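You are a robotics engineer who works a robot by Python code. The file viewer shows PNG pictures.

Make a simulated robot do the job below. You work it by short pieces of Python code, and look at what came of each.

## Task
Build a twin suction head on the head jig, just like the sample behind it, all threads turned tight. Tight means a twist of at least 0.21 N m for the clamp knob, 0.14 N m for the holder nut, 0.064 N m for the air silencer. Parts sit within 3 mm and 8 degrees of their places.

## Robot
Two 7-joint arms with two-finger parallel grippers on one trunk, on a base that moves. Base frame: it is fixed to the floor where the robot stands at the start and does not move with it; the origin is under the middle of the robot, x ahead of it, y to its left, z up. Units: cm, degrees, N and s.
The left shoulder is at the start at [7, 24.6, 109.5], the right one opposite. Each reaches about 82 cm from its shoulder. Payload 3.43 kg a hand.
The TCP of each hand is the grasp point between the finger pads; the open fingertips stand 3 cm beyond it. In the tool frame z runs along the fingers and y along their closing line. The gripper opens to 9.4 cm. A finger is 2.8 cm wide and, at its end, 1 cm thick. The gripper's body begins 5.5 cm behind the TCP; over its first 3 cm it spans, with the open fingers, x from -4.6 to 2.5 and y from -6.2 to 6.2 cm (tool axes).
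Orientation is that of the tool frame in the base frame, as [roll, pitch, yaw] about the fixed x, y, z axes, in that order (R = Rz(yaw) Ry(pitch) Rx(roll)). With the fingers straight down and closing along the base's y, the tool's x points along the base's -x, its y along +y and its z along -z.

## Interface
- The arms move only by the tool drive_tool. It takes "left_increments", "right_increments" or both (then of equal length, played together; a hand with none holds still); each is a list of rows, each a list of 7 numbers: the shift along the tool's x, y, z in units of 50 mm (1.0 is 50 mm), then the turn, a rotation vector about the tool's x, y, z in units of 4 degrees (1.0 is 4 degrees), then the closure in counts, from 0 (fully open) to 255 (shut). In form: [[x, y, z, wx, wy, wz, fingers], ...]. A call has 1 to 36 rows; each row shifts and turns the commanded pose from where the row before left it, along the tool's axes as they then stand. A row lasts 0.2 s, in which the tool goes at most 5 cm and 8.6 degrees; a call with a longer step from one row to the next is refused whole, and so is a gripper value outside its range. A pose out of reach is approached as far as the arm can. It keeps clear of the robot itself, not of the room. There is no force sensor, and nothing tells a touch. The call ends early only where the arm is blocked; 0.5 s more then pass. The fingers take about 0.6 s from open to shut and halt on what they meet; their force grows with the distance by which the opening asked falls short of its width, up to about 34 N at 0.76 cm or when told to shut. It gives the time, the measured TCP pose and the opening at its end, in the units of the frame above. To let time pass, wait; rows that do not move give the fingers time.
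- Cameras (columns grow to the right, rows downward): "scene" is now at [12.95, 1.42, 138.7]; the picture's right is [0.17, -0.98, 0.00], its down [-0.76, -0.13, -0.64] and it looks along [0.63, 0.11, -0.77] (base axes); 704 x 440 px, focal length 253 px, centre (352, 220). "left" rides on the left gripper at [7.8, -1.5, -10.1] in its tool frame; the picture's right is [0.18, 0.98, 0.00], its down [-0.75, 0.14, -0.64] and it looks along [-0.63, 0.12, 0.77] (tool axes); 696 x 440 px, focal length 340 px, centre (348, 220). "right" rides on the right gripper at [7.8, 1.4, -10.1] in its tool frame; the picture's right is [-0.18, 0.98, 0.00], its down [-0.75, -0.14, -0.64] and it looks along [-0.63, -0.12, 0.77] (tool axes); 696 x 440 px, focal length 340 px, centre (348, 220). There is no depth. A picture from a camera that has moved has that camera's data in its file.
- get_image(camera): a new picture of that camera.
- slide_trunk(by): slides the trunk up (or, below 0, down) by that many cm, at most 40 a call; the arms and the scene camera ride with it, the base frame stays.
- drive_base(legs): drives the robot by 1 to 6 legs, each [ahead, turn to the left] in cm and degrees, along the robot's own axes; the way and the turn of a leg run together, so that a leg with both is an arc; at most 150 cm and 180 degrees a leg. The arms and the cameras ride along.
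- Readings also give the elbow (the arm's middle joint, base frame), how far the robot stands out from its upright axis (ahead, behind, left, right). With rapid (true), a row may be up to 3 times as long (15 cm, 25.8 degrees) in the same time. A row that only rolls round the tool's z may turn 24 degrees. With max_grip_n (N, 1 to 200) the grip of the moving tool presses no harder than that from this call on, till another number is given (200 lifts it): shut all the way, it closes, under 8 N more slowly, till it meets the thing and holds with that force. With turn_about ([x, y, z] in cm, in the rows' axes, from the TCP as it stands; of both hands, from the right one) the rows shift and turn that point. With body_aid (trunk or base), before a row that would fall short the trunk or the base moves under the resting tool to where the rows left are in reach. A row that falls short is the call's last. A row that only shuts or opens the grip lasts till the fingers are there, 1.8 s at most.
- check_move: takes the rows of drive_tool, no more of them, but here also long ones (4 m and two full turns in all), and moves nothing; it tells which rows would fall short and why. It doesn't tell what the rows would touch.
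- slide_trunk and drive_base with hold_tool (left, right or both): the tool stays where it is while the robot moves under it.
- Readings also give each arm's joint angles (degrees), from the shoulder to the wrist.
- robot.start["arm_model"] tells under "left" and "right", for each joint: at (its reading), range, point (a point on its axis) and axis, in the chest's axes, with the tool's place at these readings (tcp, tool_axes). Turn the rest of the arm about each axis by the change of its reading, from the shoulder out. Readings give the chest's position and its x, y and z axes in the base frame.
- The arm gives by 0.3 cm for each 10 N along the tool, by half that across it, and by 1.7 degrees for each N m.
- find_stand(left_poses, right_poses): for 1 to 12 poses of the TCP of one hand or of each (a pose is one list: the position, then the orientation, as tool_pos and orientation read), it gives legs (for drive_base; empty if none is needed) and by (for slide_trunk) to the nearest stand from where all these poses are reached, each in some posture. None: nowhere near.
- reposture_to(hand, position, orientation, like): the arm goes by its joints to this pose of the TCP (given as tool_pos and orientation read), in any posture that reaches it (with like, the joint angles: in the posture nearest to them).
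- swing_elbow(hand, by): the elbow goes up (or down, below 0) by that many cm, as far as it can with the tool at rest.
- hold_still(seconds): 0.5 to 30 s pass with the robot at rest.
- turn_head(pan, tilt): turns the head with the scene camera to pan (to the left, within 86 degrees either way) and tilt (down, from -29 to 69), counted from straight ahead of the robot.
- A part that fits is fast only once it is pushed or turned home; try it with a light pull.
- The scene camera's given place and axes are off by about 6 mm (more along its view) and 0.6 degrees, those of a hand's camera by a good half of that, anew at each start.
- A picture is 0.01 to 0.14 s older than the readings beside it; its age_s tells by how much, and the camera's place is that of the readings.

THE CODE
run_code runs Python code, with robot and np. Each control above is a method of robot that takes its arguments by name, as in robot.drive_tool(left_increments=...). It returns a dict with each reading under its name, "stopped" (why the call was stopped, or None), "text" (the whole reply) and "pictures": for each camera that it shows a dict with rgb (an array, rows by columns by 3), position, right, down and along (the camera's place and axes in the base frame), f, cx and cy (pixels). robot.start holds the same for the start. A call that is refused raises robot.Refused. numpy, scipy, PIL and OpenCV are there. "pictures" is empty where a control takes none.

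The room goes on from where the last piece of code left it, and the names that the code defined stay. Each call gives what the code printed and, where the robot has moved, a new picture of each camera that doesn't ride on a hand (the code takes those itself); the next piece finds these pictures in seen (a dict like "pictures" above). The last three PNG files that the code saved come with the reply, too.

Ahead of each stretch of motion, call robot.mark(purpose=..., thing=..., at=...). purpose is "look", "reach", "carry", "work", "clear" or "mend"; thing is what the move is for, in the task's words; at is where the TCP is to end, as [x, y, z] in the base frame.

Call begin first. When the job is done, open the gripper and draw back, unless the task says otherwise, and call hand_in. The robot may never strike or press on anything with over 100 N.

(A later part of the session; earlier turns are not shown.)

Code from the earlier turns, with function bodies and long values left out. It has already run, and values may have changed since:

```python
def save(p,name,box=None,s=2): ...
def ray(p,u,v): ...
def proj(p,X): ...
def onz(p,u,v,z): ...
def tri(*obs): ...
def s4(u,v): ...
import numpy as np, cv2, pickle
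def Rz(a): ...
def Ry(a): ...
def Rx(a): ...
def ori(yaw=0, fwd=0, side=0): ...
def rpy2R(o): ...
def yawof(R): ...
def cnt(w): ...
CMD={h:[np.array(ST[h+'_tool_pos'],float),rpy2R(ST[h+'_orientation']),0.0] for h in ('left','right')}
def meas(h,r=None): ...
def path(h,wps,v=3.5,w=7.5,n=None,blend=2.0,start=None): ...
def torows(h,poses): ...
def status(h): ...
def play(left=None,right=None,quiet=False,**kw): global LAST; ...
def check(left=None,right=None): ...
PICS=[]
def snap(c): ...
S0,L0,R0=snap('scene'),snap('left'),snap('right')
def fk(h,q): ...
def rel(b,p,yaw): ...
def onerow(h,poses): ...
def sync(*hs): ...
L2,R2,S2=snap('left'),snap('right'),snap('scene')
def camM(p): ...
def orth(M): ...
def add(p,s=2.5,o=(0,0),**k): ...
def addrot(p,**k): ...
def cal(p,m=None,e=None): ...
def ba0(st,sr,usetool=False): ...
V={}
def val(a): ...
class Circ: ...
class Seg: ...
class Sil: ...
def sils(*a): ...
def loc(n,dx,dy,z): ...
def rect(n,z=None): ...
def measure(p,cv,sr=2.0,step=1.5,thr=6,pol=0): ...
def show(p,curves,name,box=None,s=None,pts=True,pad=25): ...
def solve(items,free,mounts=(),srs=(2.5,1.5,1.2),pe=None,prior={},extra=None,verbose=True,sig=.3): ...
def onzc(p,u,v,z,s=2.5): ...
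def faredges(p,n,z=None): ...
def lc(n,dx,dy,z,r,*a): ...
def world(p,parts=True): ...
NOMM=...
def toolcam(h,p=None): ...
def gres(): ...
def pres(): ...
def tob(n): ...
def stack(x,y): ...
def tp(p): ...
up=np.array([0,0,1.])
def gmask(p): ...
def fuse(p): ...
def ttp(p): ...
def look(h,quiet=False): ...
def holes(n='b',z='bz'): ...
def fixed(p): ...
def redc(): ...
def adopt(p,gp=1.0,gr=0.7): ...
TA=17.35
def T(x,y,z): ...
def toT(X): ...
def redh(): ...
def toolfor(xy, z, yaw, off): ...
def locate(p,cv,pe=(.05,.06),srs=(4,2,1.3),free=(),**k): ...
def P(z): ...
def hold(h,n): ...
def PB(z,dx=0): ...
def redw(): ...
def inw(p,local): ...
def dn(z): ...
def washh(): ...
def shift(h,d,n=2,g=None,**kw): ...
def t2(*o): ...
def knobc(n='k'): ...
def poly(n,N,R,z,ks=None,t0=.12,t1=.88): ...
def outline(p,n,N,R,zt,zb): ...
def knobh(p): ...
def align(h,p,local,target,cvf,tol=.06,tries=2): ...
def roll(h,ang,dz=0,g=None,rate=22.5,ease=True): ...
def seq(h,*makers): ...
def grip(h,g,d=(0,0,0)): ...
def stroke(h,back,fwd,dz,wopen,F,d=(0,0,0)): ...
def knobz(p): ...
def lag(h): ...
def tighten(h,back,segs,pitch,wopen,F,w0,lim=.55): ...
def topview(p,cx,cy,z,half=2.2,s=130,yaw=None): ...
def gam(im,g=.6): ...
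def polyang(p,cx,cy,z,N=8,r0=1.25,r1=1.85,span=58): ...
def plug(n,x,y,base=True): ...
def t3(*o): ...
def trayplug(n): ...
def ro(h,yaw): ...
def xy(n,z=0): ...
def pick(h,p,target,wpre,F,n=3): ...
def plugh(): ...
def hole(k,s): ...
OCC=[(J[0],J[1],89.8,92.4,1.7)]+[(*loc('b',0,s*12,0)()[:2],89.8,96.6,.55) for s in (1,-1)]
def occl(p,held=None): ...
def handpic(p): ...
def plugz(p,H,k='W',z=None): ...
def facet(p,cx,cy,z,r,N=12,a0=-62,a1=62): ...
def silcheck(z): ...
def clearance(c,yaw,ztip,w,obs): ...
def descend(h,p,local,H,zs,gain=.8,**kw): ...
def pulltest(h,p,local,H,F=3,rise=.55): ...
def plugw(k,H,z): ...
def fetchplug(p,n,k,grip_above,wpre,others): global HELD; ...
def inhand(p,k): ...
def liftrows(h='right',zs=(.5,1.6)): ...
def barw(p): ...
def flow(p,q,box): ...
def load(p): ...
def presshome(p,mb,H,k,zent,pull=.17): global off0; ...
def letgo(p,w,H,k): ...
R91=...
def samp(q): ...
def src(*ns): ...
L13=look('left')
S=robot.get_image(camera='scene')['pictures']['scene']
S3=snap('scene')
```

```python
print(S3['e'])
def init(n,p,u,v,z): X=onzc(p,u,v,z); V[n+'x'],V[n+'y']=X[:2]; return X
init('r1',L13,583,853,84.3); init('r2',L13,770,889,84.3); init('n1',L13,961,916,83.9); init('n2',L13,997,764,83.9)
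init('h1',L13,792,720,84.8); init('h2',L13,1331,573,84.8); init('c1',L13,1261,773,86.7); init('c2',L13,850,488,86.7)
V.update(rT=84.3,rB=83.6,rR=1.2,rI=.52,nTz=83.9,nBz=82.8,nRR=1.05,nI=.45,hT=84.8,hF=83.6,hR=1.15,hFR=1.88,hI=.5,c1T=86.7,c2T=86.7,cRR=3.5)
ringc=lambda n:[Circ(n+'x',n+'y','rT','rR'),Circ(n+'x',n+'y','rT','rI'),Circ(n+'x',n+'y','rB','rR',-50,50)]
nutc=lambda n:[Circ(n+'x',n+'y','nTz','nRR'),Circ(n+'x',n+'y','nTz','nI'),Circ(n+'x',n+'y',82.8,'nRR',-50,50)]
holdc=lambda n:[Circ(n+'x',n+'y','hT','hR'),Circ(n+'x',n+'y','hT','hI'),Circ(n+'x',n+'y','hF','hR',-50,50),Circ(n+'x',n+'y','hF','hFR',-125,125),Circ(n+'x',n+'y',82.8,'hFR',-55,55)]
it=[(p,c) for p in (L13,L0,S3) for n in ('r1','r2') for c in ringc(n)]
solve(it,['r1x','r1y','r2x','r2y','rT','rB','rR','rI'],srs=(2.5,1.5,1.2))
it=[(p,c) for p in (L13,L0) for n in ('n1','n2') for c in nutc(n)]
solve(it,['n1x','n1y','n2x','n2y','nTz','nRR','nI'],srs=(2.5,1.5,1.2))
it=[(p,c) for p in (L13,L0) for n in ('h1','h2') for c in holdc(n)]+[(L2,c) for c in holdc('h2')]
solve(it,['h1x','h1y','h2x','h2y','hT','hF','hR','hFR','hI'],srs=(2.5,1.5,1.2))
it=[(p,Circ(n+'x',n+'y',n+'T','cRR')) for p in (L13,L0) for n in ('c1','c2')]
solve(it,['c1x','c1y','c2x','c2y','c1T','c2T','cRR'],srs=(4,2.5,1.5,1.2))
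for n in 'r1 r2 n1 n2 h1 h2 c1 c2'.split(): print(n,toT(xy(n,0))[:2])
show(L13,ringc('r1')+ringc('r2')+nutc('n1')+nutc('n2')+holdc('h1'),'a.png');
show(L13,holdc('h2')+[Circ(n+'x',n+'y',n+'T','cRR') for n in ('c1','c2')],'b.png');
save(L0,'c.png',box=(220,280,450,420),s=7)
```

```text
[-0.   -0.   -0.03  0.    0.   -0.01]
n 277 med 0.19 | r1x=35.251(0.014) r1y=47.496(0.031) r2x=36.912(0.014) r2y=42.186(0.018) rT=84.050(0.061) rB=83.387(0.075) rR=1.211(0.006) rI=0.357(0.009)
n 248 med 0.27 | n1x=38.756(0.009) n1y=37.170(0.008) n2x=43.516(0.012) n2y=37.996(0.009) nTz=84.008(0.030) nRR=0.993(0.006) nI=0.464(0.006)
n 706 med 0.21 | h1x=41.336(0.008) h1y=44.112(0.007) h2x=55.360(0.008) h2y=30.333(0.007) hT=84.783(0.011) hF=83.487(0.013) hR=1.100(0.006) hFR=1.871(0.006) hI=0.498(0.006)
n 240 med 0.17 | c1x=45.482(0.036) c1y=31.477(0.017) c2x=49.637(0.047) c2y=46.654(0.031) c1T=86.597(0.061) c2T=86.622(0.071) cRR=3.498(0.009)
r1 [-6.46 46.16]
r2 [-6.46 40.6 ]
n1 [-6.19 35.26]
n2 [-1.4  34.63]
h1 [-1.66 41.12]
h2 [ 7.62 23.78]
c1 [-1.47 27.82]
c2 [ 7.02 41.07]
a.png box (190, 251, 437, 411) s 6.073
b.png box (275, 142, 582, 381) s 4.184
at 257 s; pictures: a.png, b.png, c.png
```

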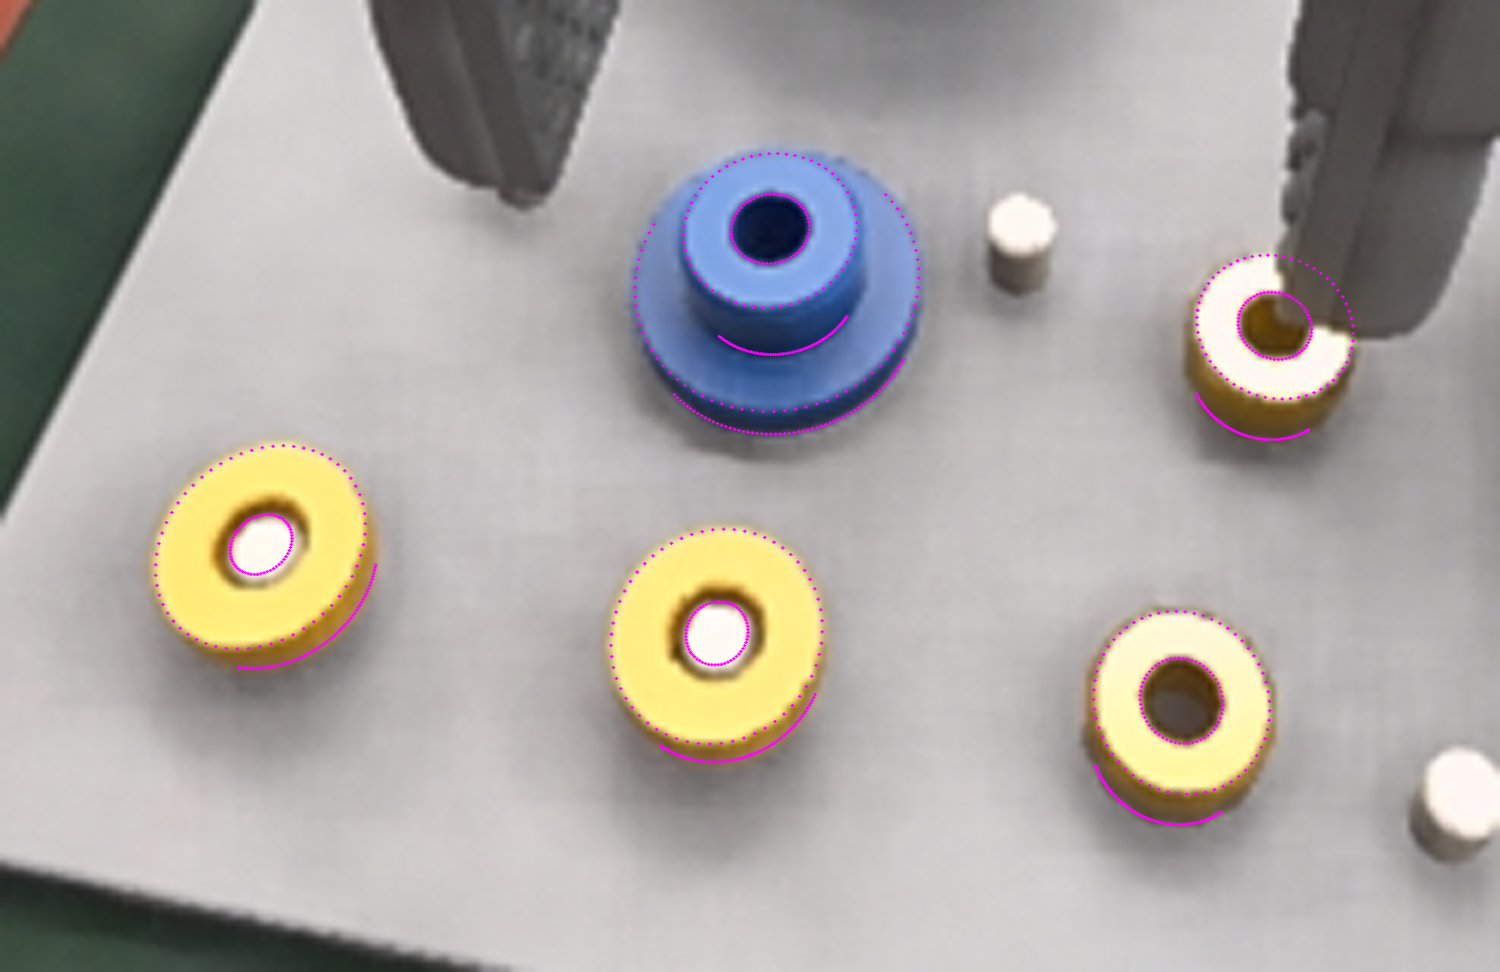

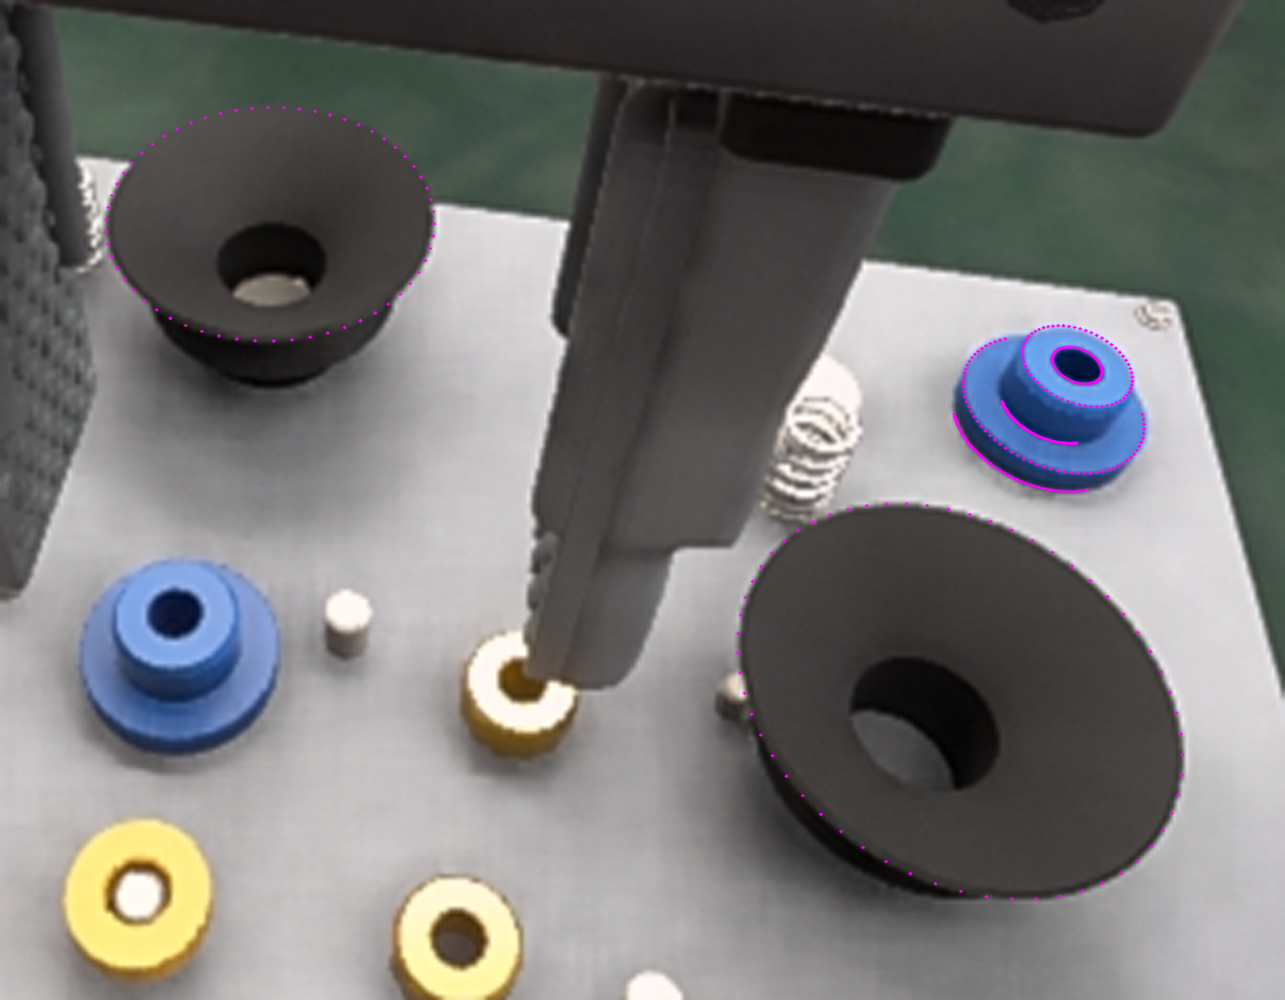

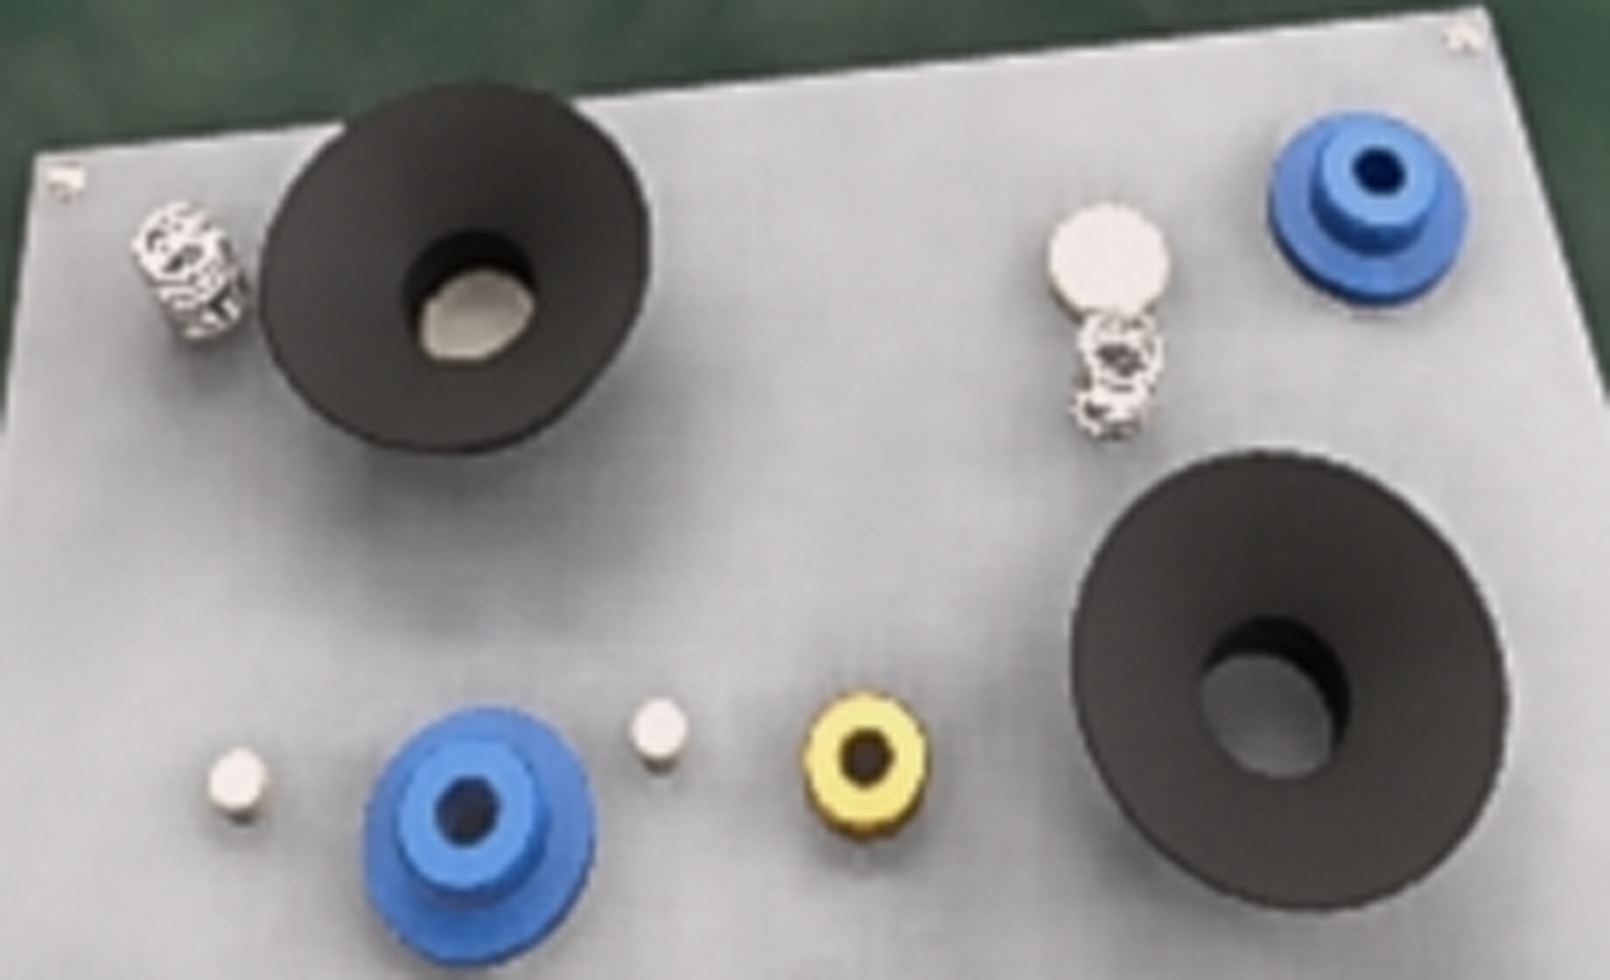

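```python
Rp=ori(TA+62,40); cam=T(-17,-42,106); Pp=cam-Rp@np.array([7.8,1.44,-10.17]); print(toT(Pp),toT(Pp+3*Rp[:,2]))
a,M=NOMM['right']; C=Rp@M; fake=dict(PICS[-3]); fake.update(position=Pp+Rp@a,right=C[:,0],down=C[:,1],along=C[:,2])
print([np.round(proj(fake,loc('b',0,y,z)())*2.5) for y in (12,-12) for z in (89.8,99)])
c=CMD['right'][0]
wR=path('right',[(c+3.8*up,None,None),(T(-3,0,102),ori(84,8),cnt(4)),(Pp,Rp,0)],v=3.6,blend=1.0)
print(len(wR)); print(np.round([toT(q[0]) for q in wR],1))
r=check(right=wR); save(R91,'a.png',s=2.5)
```

```text
[ -9.85 -31.63 103.22] [ -8.95 -29.93 100.92]
[array([626., 673.]), array([601., 536.]), array([823., 782.]), array([794., 575.])]
15
[[  1.6   8.   95.8]
 [  1.5   7.7  98.3]
 [ -0.1   5.   99.7]
 [ -1.7   2.3 101. ]
 [ -3.1  -0.7 102. ]
 [ -3.9  -4.  102.2]
 [ -4.6  -7.4 102.3]
 [ -5.3 -10.8 102.4]
 [ -6.1 -14.2 102.5]
 [ -6.8 -17.6 102.7]
 [ -7.5 -21.  102.8]
 [ -8.3 -24.4 102.9]
 [ -9.  -27.7 103.1]
 [ -9.6 -30.4 103.2]
 [ -9.9 -31.6 103.2]]
every row is in reach
at 257 s; pictures: scene, a.png
```

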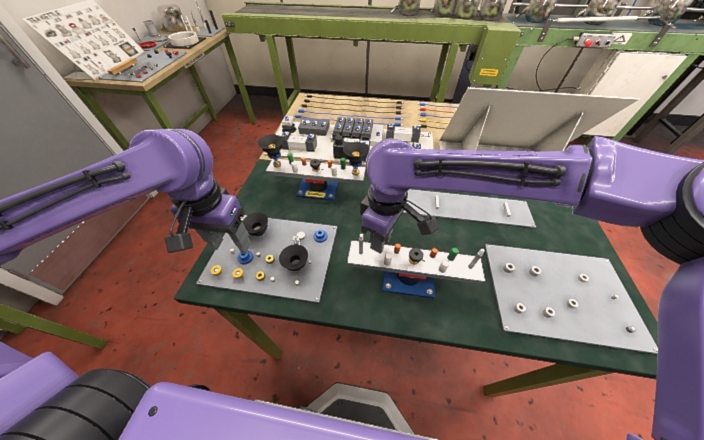

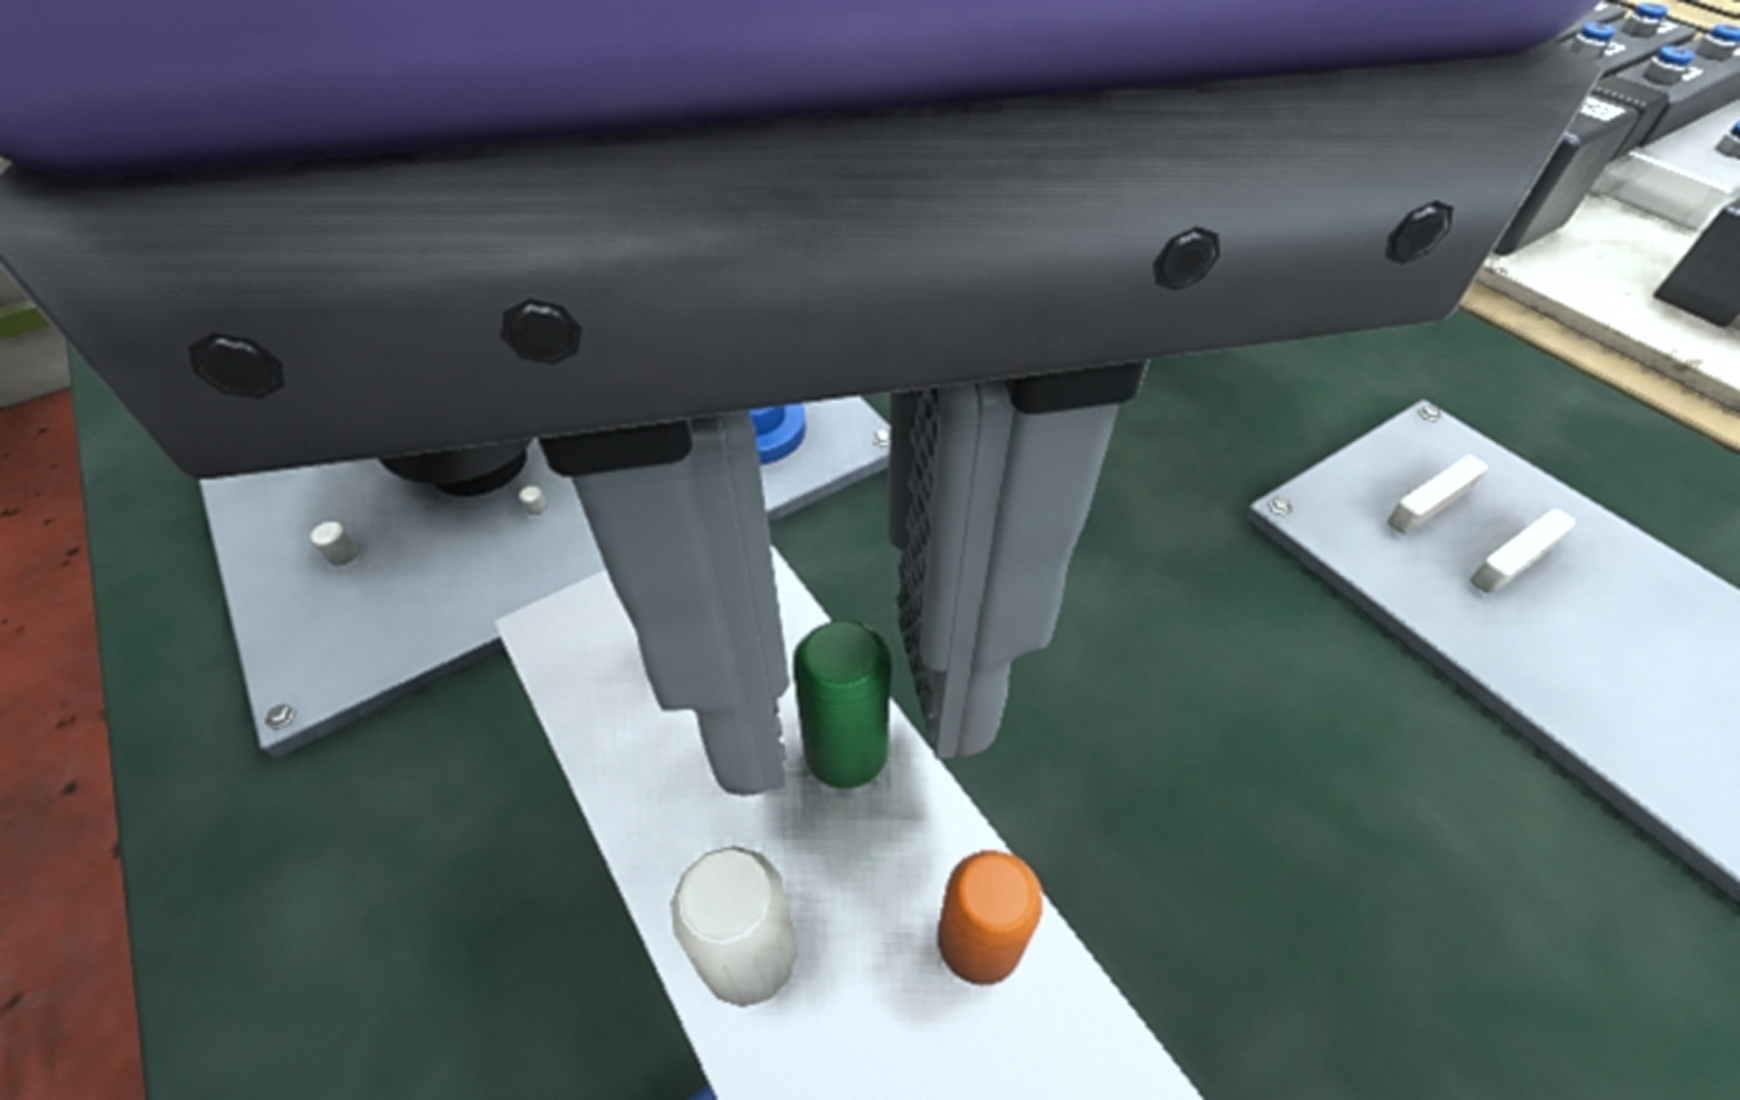

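```python
Rp=ori(TA+68,40); cam=T(-17,-42,106); Pp=cam-Rp@np.array([7.8,1.44,-10.17]); print(toT(Pp))
c=CMD['right'][0]
wR=path('right',[(c+3.8*up,None,None),(T(-3,0,102),ori(85,8),cnt(4)),(Pp,Rp,0)],v=3.6,blend=1.0)
robot.mark(purpose='clear',thing='green plug',at=[float(x) for x in Pp])
play(right=wR)
RO=look('right'); save(RO,'a.png',s=2.5)
```

```text
[-10.98 -30.94 103.22]
right t=261.9 pos [ 53.78 -27.43 103.09] yaw 85.0 err [-0.15  0.01 -0.13] rot [ 0.11  0.07 -0.29] w 9.19 j [129.4, 118.6, 76.3, 125.9, -19.8, -115.5, -11.4]
right #120 tool [ 53.83 -27.47 103.14] yaw 85.07 tilt [40.02 -3.37] | minus cmd [-0.1  -0.02 -0.08] cam-reading [ 0.09 -0.08  0.11]
at 262 s; pictures: scene, a.png
```

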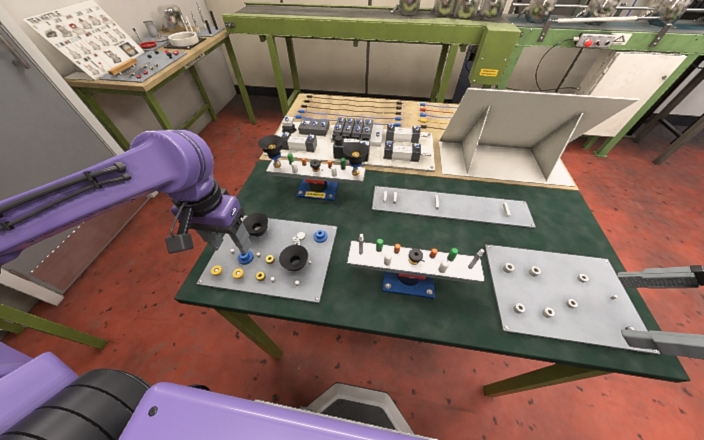

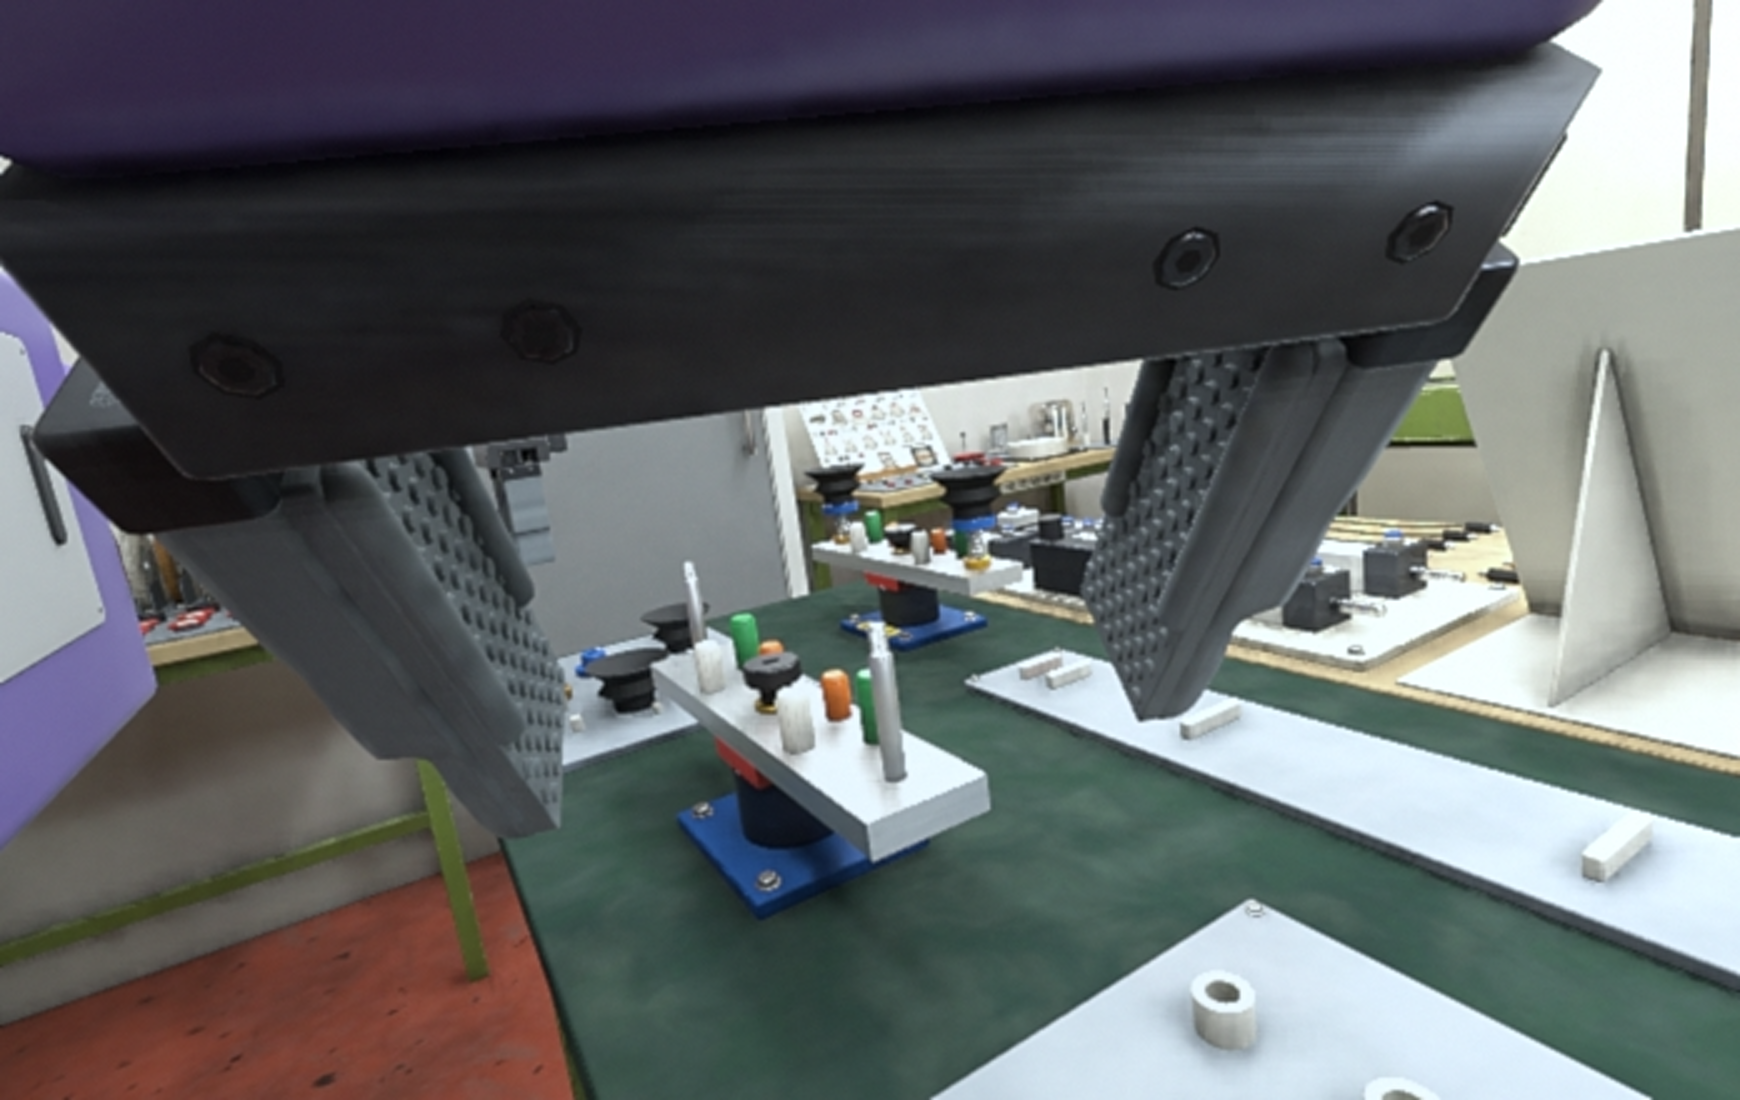

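```python
locate(RO,rect('b')+faredges(RO,'bt','rtz'),pe=(.08,.1))
tgt=xy('r2',88.6)
w=path('left',[(tgt,ori(TA),cnt(3.6))],v=3)
robot.mark(purpose='reach',thing='brass ring',at=[float(x) for x in xy('r2',86.5)])
play(left=w)
L14=look('left')
trayc=lambda p:faredges(p,'lt','rtz')
locate(L14,trayc(L14)+holdc('h1')+nutc('n1')+[Circ('c1x','c1y','c1T','cRR')])
ringc=lambda n:[Circ(n+'x',n+'y','rT','rR'),(Circ(n+'x',n+'y','rT','rI',100,260)),Circ(n+'x',n+'y','rB','rR',-50,50)]
V['rI']=.53
solve([(p,c) for p in (L13,L0,S3,L14) for n in ('r1','r2') for c in ringc(n)],['r1x','r1y','r2x','r2y','rT','rB','rR','rI'],srs=(2,1.2))
save(L14,'a.png',s=2.5); show(L14,ringc('r1')+ringc('r2'),'b.png');
```

```text
n 203 med 0.13 | 
e [ 0.03  0.1   0.04  0.    0.08 -0.05] sd [0.51 0.56 0.45 0.38 0.38 0.6 ] tool [ 53.86 -27.37 103.19]
left t=264.2 pos [36.86 42.26 88.76] yaw 17.3 err [-0.05  0.07  0.16] rot [ 0.13 -0.07 -0.05] w 3.65 j [136.8, 92.2, 39.5, 133.7, -59.7, -107.2, 77.6]
left #121 tool [36.8  42.24 88.63] yaw 17.27 tilt [ 0.1  -0.09] | minus cmd [-0.11  0.05  0.03] cam-reading [-0.12 -0.04 -0.25]
n 428 med 0.25 | 
e [ 0.02 -0.04 -0.04  0.05 -0.    0.02] sd [0.09 0.14 0.12 0.35 0.33 0.31] tool [36.82 42.21 88.6 ]
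n 425 med 0.18 | r1x=35.233(0.009) r1y=47.408(0.016) r2x=36.874(0.010) r2y=42.139(0.009) rT=84.298(0.025) rB=83.557(0.030) rR=1.199(0.004) rI=0.517(0.008)
b.png box (190, 219, 396, 336) s 7.282
at 264 s; pictures: scene, a.png, b.png
```

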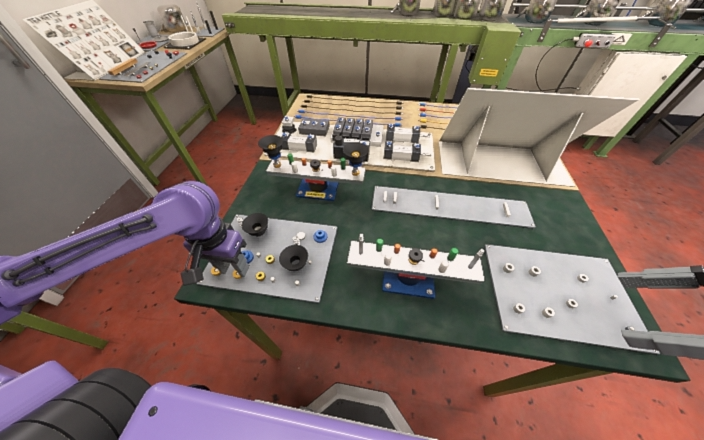

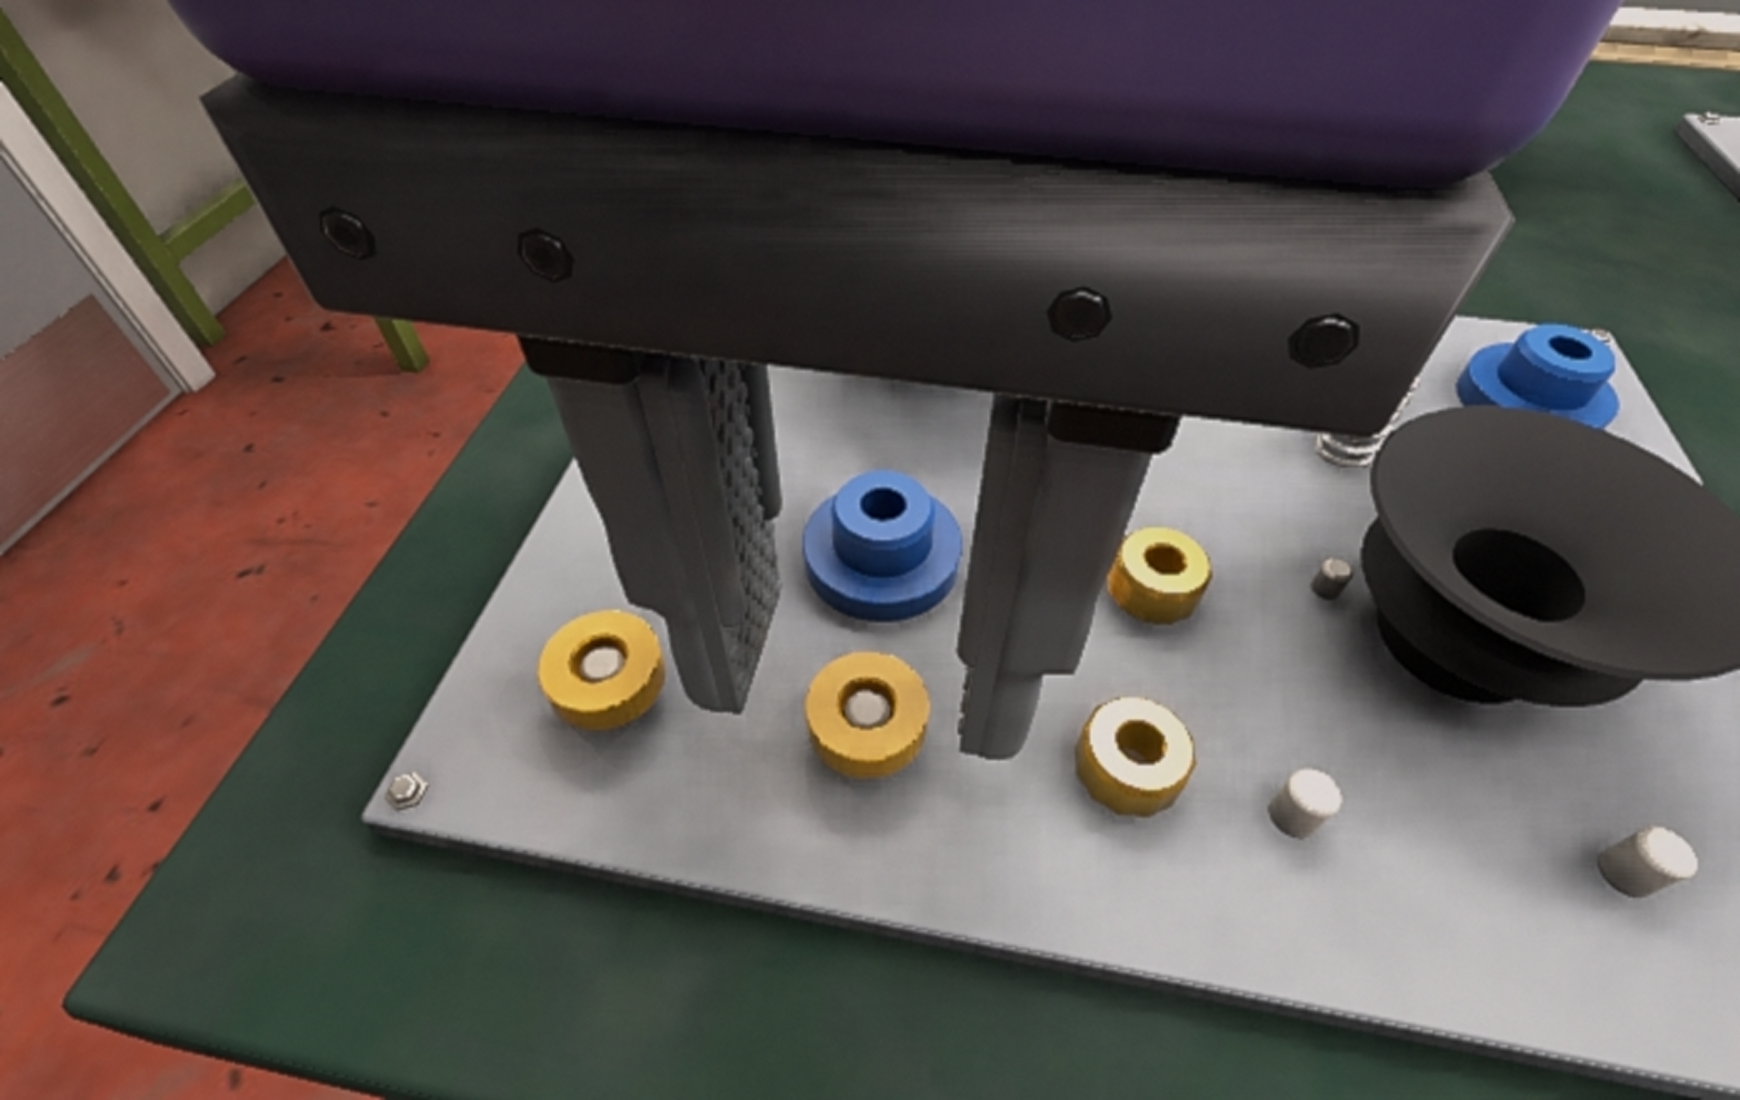

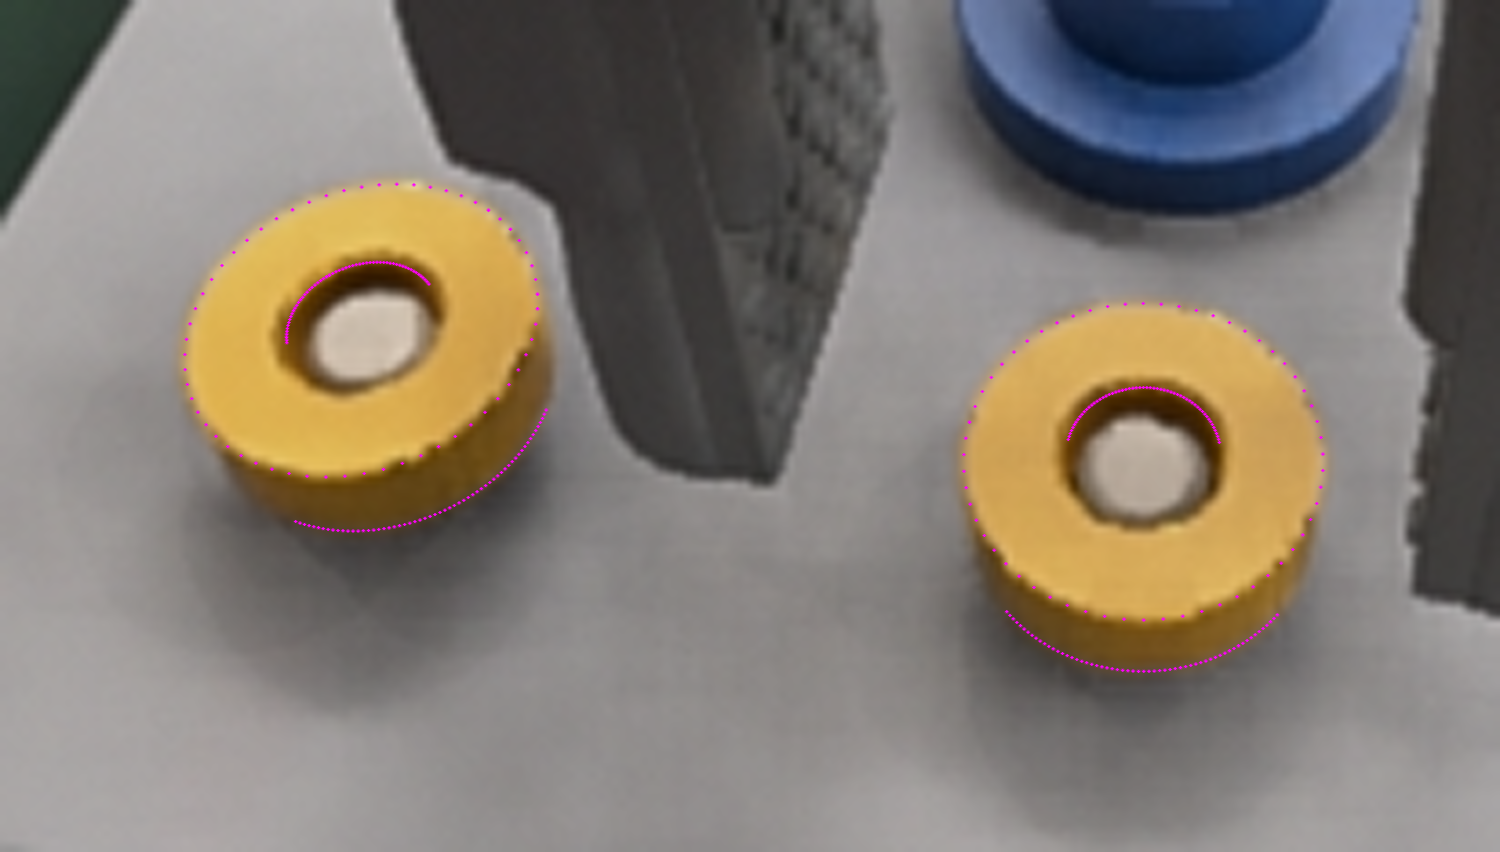

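```python
L15=pick('left',L14,xy('r2',86.7),3.4,20)
locate(L15,trayc(L15)+holdc('h1')+nutc('n1')+nutc('n2'))
def inhand(p,zt,H,R,I,extra=(),free=('mx','my','mt_'),name=None):
    """held round part in the hand frame; zt first guess of its top"""
    q=handpic(p); V.update(mx=0.,my=0.,mt_=zt)
    cv=[Circ('mx','my','mt_',R,-55,55),Circ('mx','my','mt_',R,130,230),Circ('mx','my','mt_',I),Circ('mx','my',lambda:V['mt_']-H,R,-45,45)]+list(extra)
    solve([(q,c) for c in cv],list(free),srs=(4,2,1.2),prior={'mt_':(zt,.04)})
    if name: show(q,cv,name,pad=40)
    return np.array([V['mx'],V['my'],V['mt_']-H])
V['rI']=.55
mb=inhand(L15,84.3-ttp(L15)[0][2],.72,1.2,'rI',free=('mx','my','mt_','rI'),name='b.png'); print(mb, inw(L15,mb), xy('r2',0))
save(L15,'a.png',s=2.5)
```

```text
left t=266.0 pos [37.01 42.13 86.84] yaw 17.3 err [0.05 0.02 0.14] rot [ 0.13 -0.07 -0.05] w 2.26 j [135.1, 91.2, 37.3, 133.2, -64.1, -102.5, 75.8]
left #122 tool [36.96 42.12 86.77] yaw 17.30 tilt [ 0.13 -0.08] | minus cmd [-0.    0.    0.06] cam-reading [-0.1  -0.02 -0.15]
n 428 med 0.27 | 
e [-0.02 -0.03 -0.05  0.01  0.04  0.04] sd [0.08 0.13 0.13 0.37 0.35 0.32] tool [36.93 42.1  86.71]
n 129 med 0.23 | mx=-0.065(0.018) my=-0.020(0.008) mt_=-2.376(0.029) rI=0.589(0.008)
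b.png box (282, 198, 407, 333) s 7.407
[-0.06 -0.02 -3.1 ] [36.88 42.07 83.61] [36.87 42.14  0.  ]
at 266 s; pictures: scene, b.png, a.png
```

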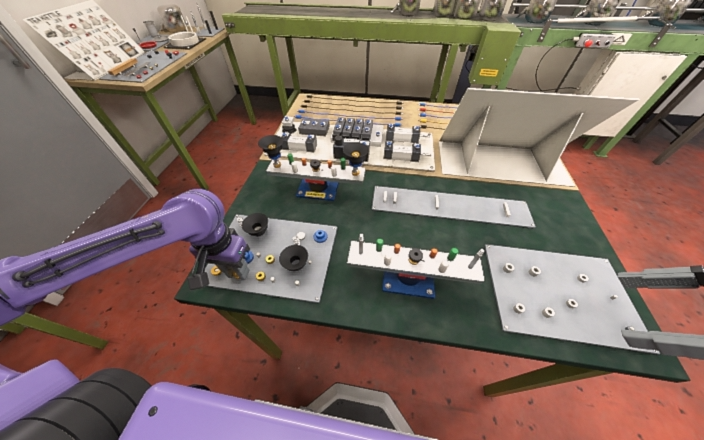

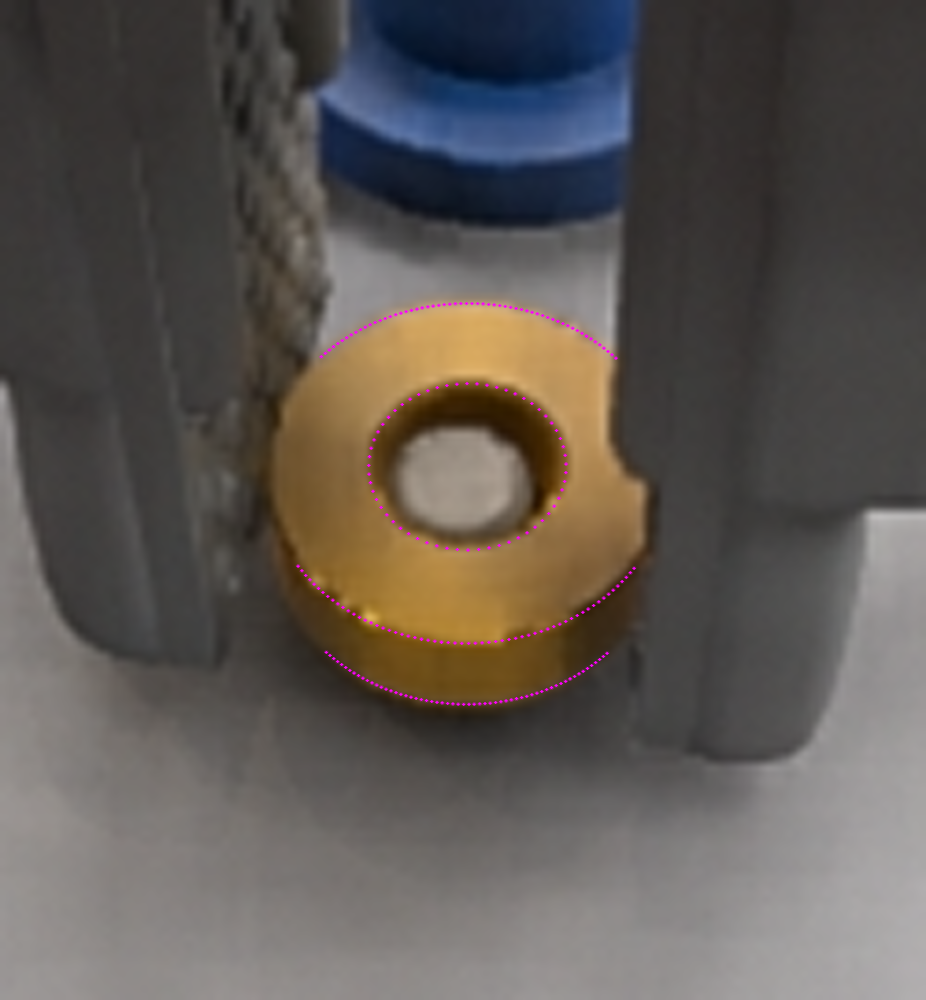

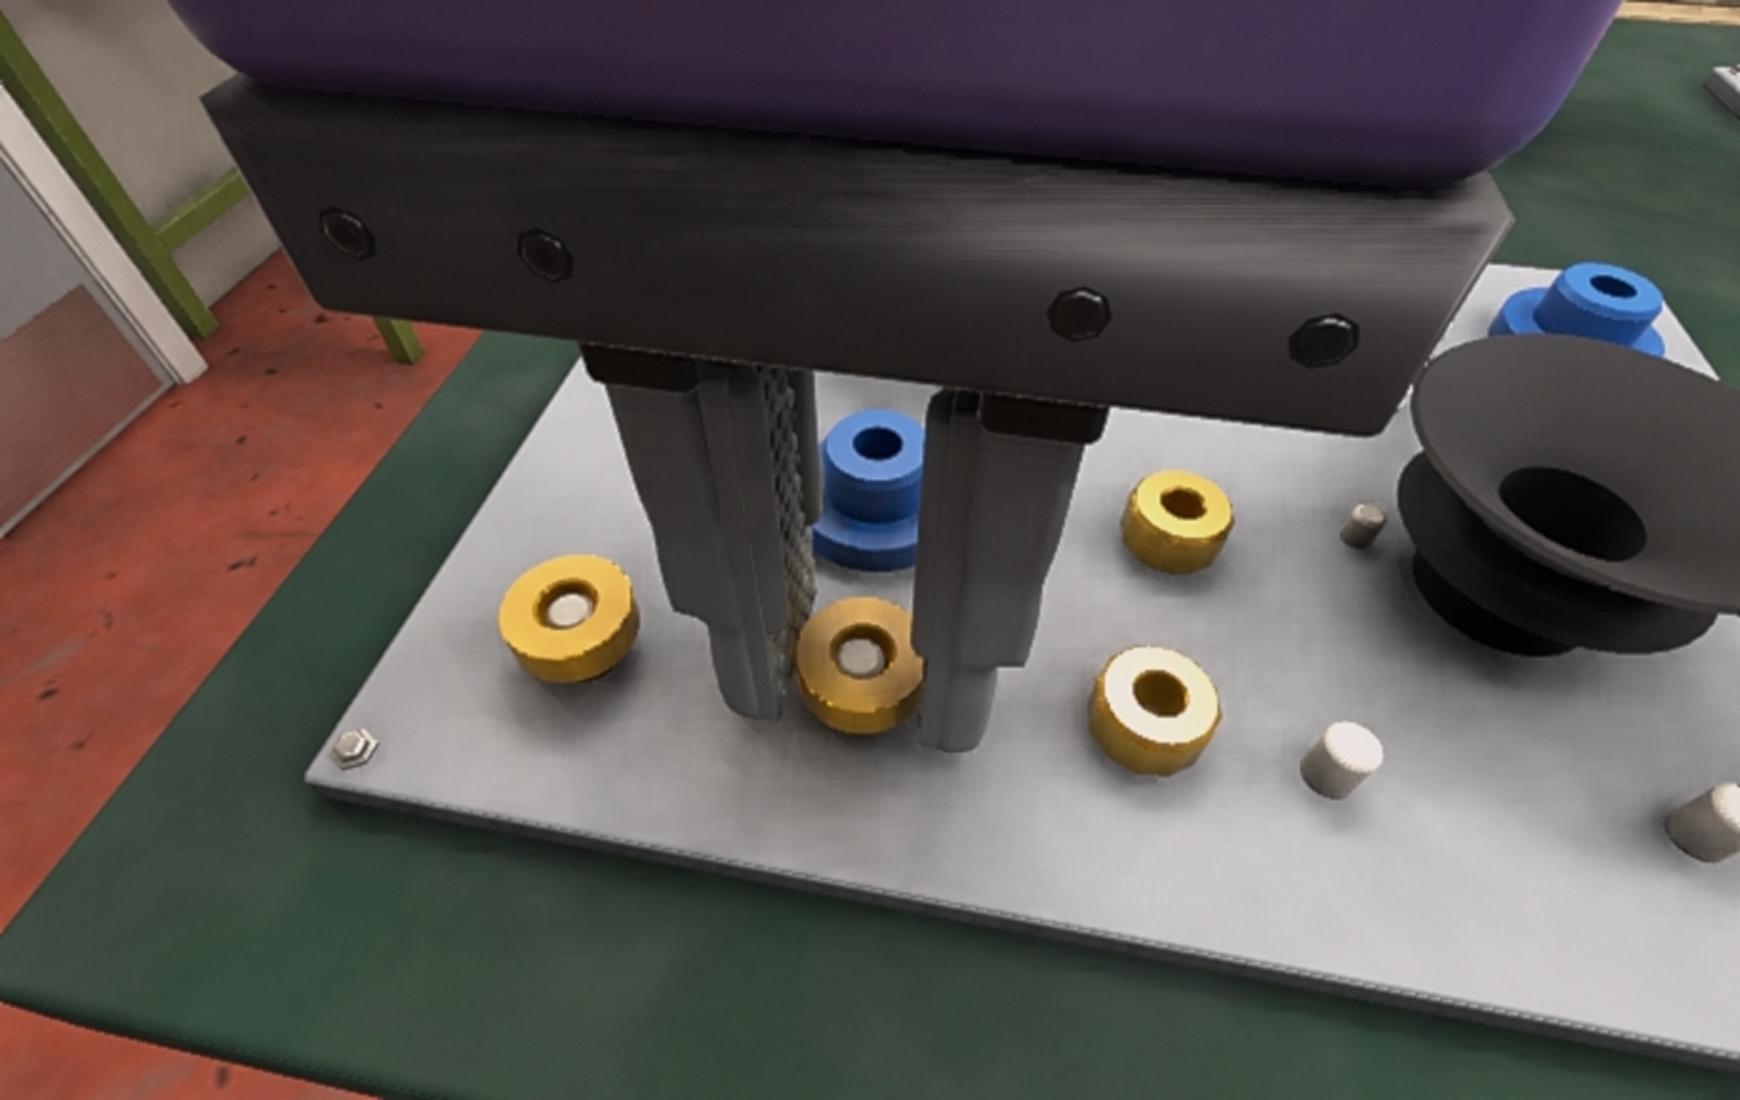

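```python
PR=loc('b',0,-12,0)(); PL=loc('b',0,12,0)()
obs=[o for o in OCC if o[3]<96]
for nm,P in (('R',PR),('L',PL)):
    print(nm,[(y,round(clearance(P,y,89.9,3.4,obs),2)) for y in (17,0,-15,-30,-45,-60,-72,-90)])
def carryrows(P,yaw,mb,zb,lift=1.8,zc=98.3,via=True):
    """from the tray to P (post), the held part's bottom ends at zb"""
    c=CMD['left'][0]; e=toolfor(P,zb-mb[2],yaw,mb); y0=yawof(CMD['left'][1]); ct=toT(c); et=toT(e)
    k=np.clip((ct[1]-19)/(ct[1]-et[1]),.3,.8); m=c+(e-c)*k; m[2]=zc-mb[2]+.3
    wp=[(c+lift*up,None,None),(c+(m-c)*[.25,.25,0]+up*(lift+.55*(m[2]-c[2]-lift)),ori(y0+(yaw-y0)*.2*k),None),(m,ori(y0+(yaw-y0)*k),None),(e+up*(zc-zb-.3),ori(yaw),None),(e,None,None)]
    return path('left',wp,v=3.6,blend=1.5)
w=carryrows(PR,-72,mb,97.1); print(len(w)); print(np.round([np.r_[toT(q[0]),yawof(q[1])] for q in w],1)); r=check(left=w)
```

```text
R [(17, np.float64(-0.58)), (0, np.float64(-0.36)), (-15, np.float64(-0.42)), (-30, np.float64(-0.37)), (-45, np.float64(0.57)), (-60, np.float64(1.32)), (-72, np.float64(1.75)), (-90, np.float64(2.37))]
L [(17, np.float64(-0.55)), (0, np.float64(0.5)), (-15, np.float64(1.27)), (-30, np.float64(1.68)), (-45, np.float64(2.33)), (-60, np.float64(2.2)), (-72, np.float64(1.79)), (-90, np.float64(1.11))]
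19
[[ -6.4  40.4  87.9  17.4]
 [ -6.3  39.2  90.3  15.6]
 [ -6.   37.1  93.1  12.7]
 [ -5.7  34.9  95.6   9.8]
 [ -5.4  31.8  97.    3.9]
 [ -5.   28.5  98.2  -2. ]
 [ -4.6  25.2  99.4  -7.9]
 [ -4.2  22.  100.6 -13.8]
 [ -3.8  18.7 101.6 -19.7]
 [ -3.3  15.3 101.6 -25.6]
 [ -2.9  11.8 101.6 -31.4]
 [ -2.5   8.3 101.5 -37.3]
 [ -2.1   4.9 101.4 -43.2]
 [ -1.6   1.4 101.4 -49.1]
 [ -1.2  -2.1 101.3 -55. ]
 [ -0.8  -5.5 101.2 -60.9]
 [ -0.4  -9.  101.2 -66.8]
 [ -0.  -11.5 100.9 -71.5]
 [  0.  -12.1 100.2 -72. ]]
every row is in reach
at 266 s; pictures: scene
```

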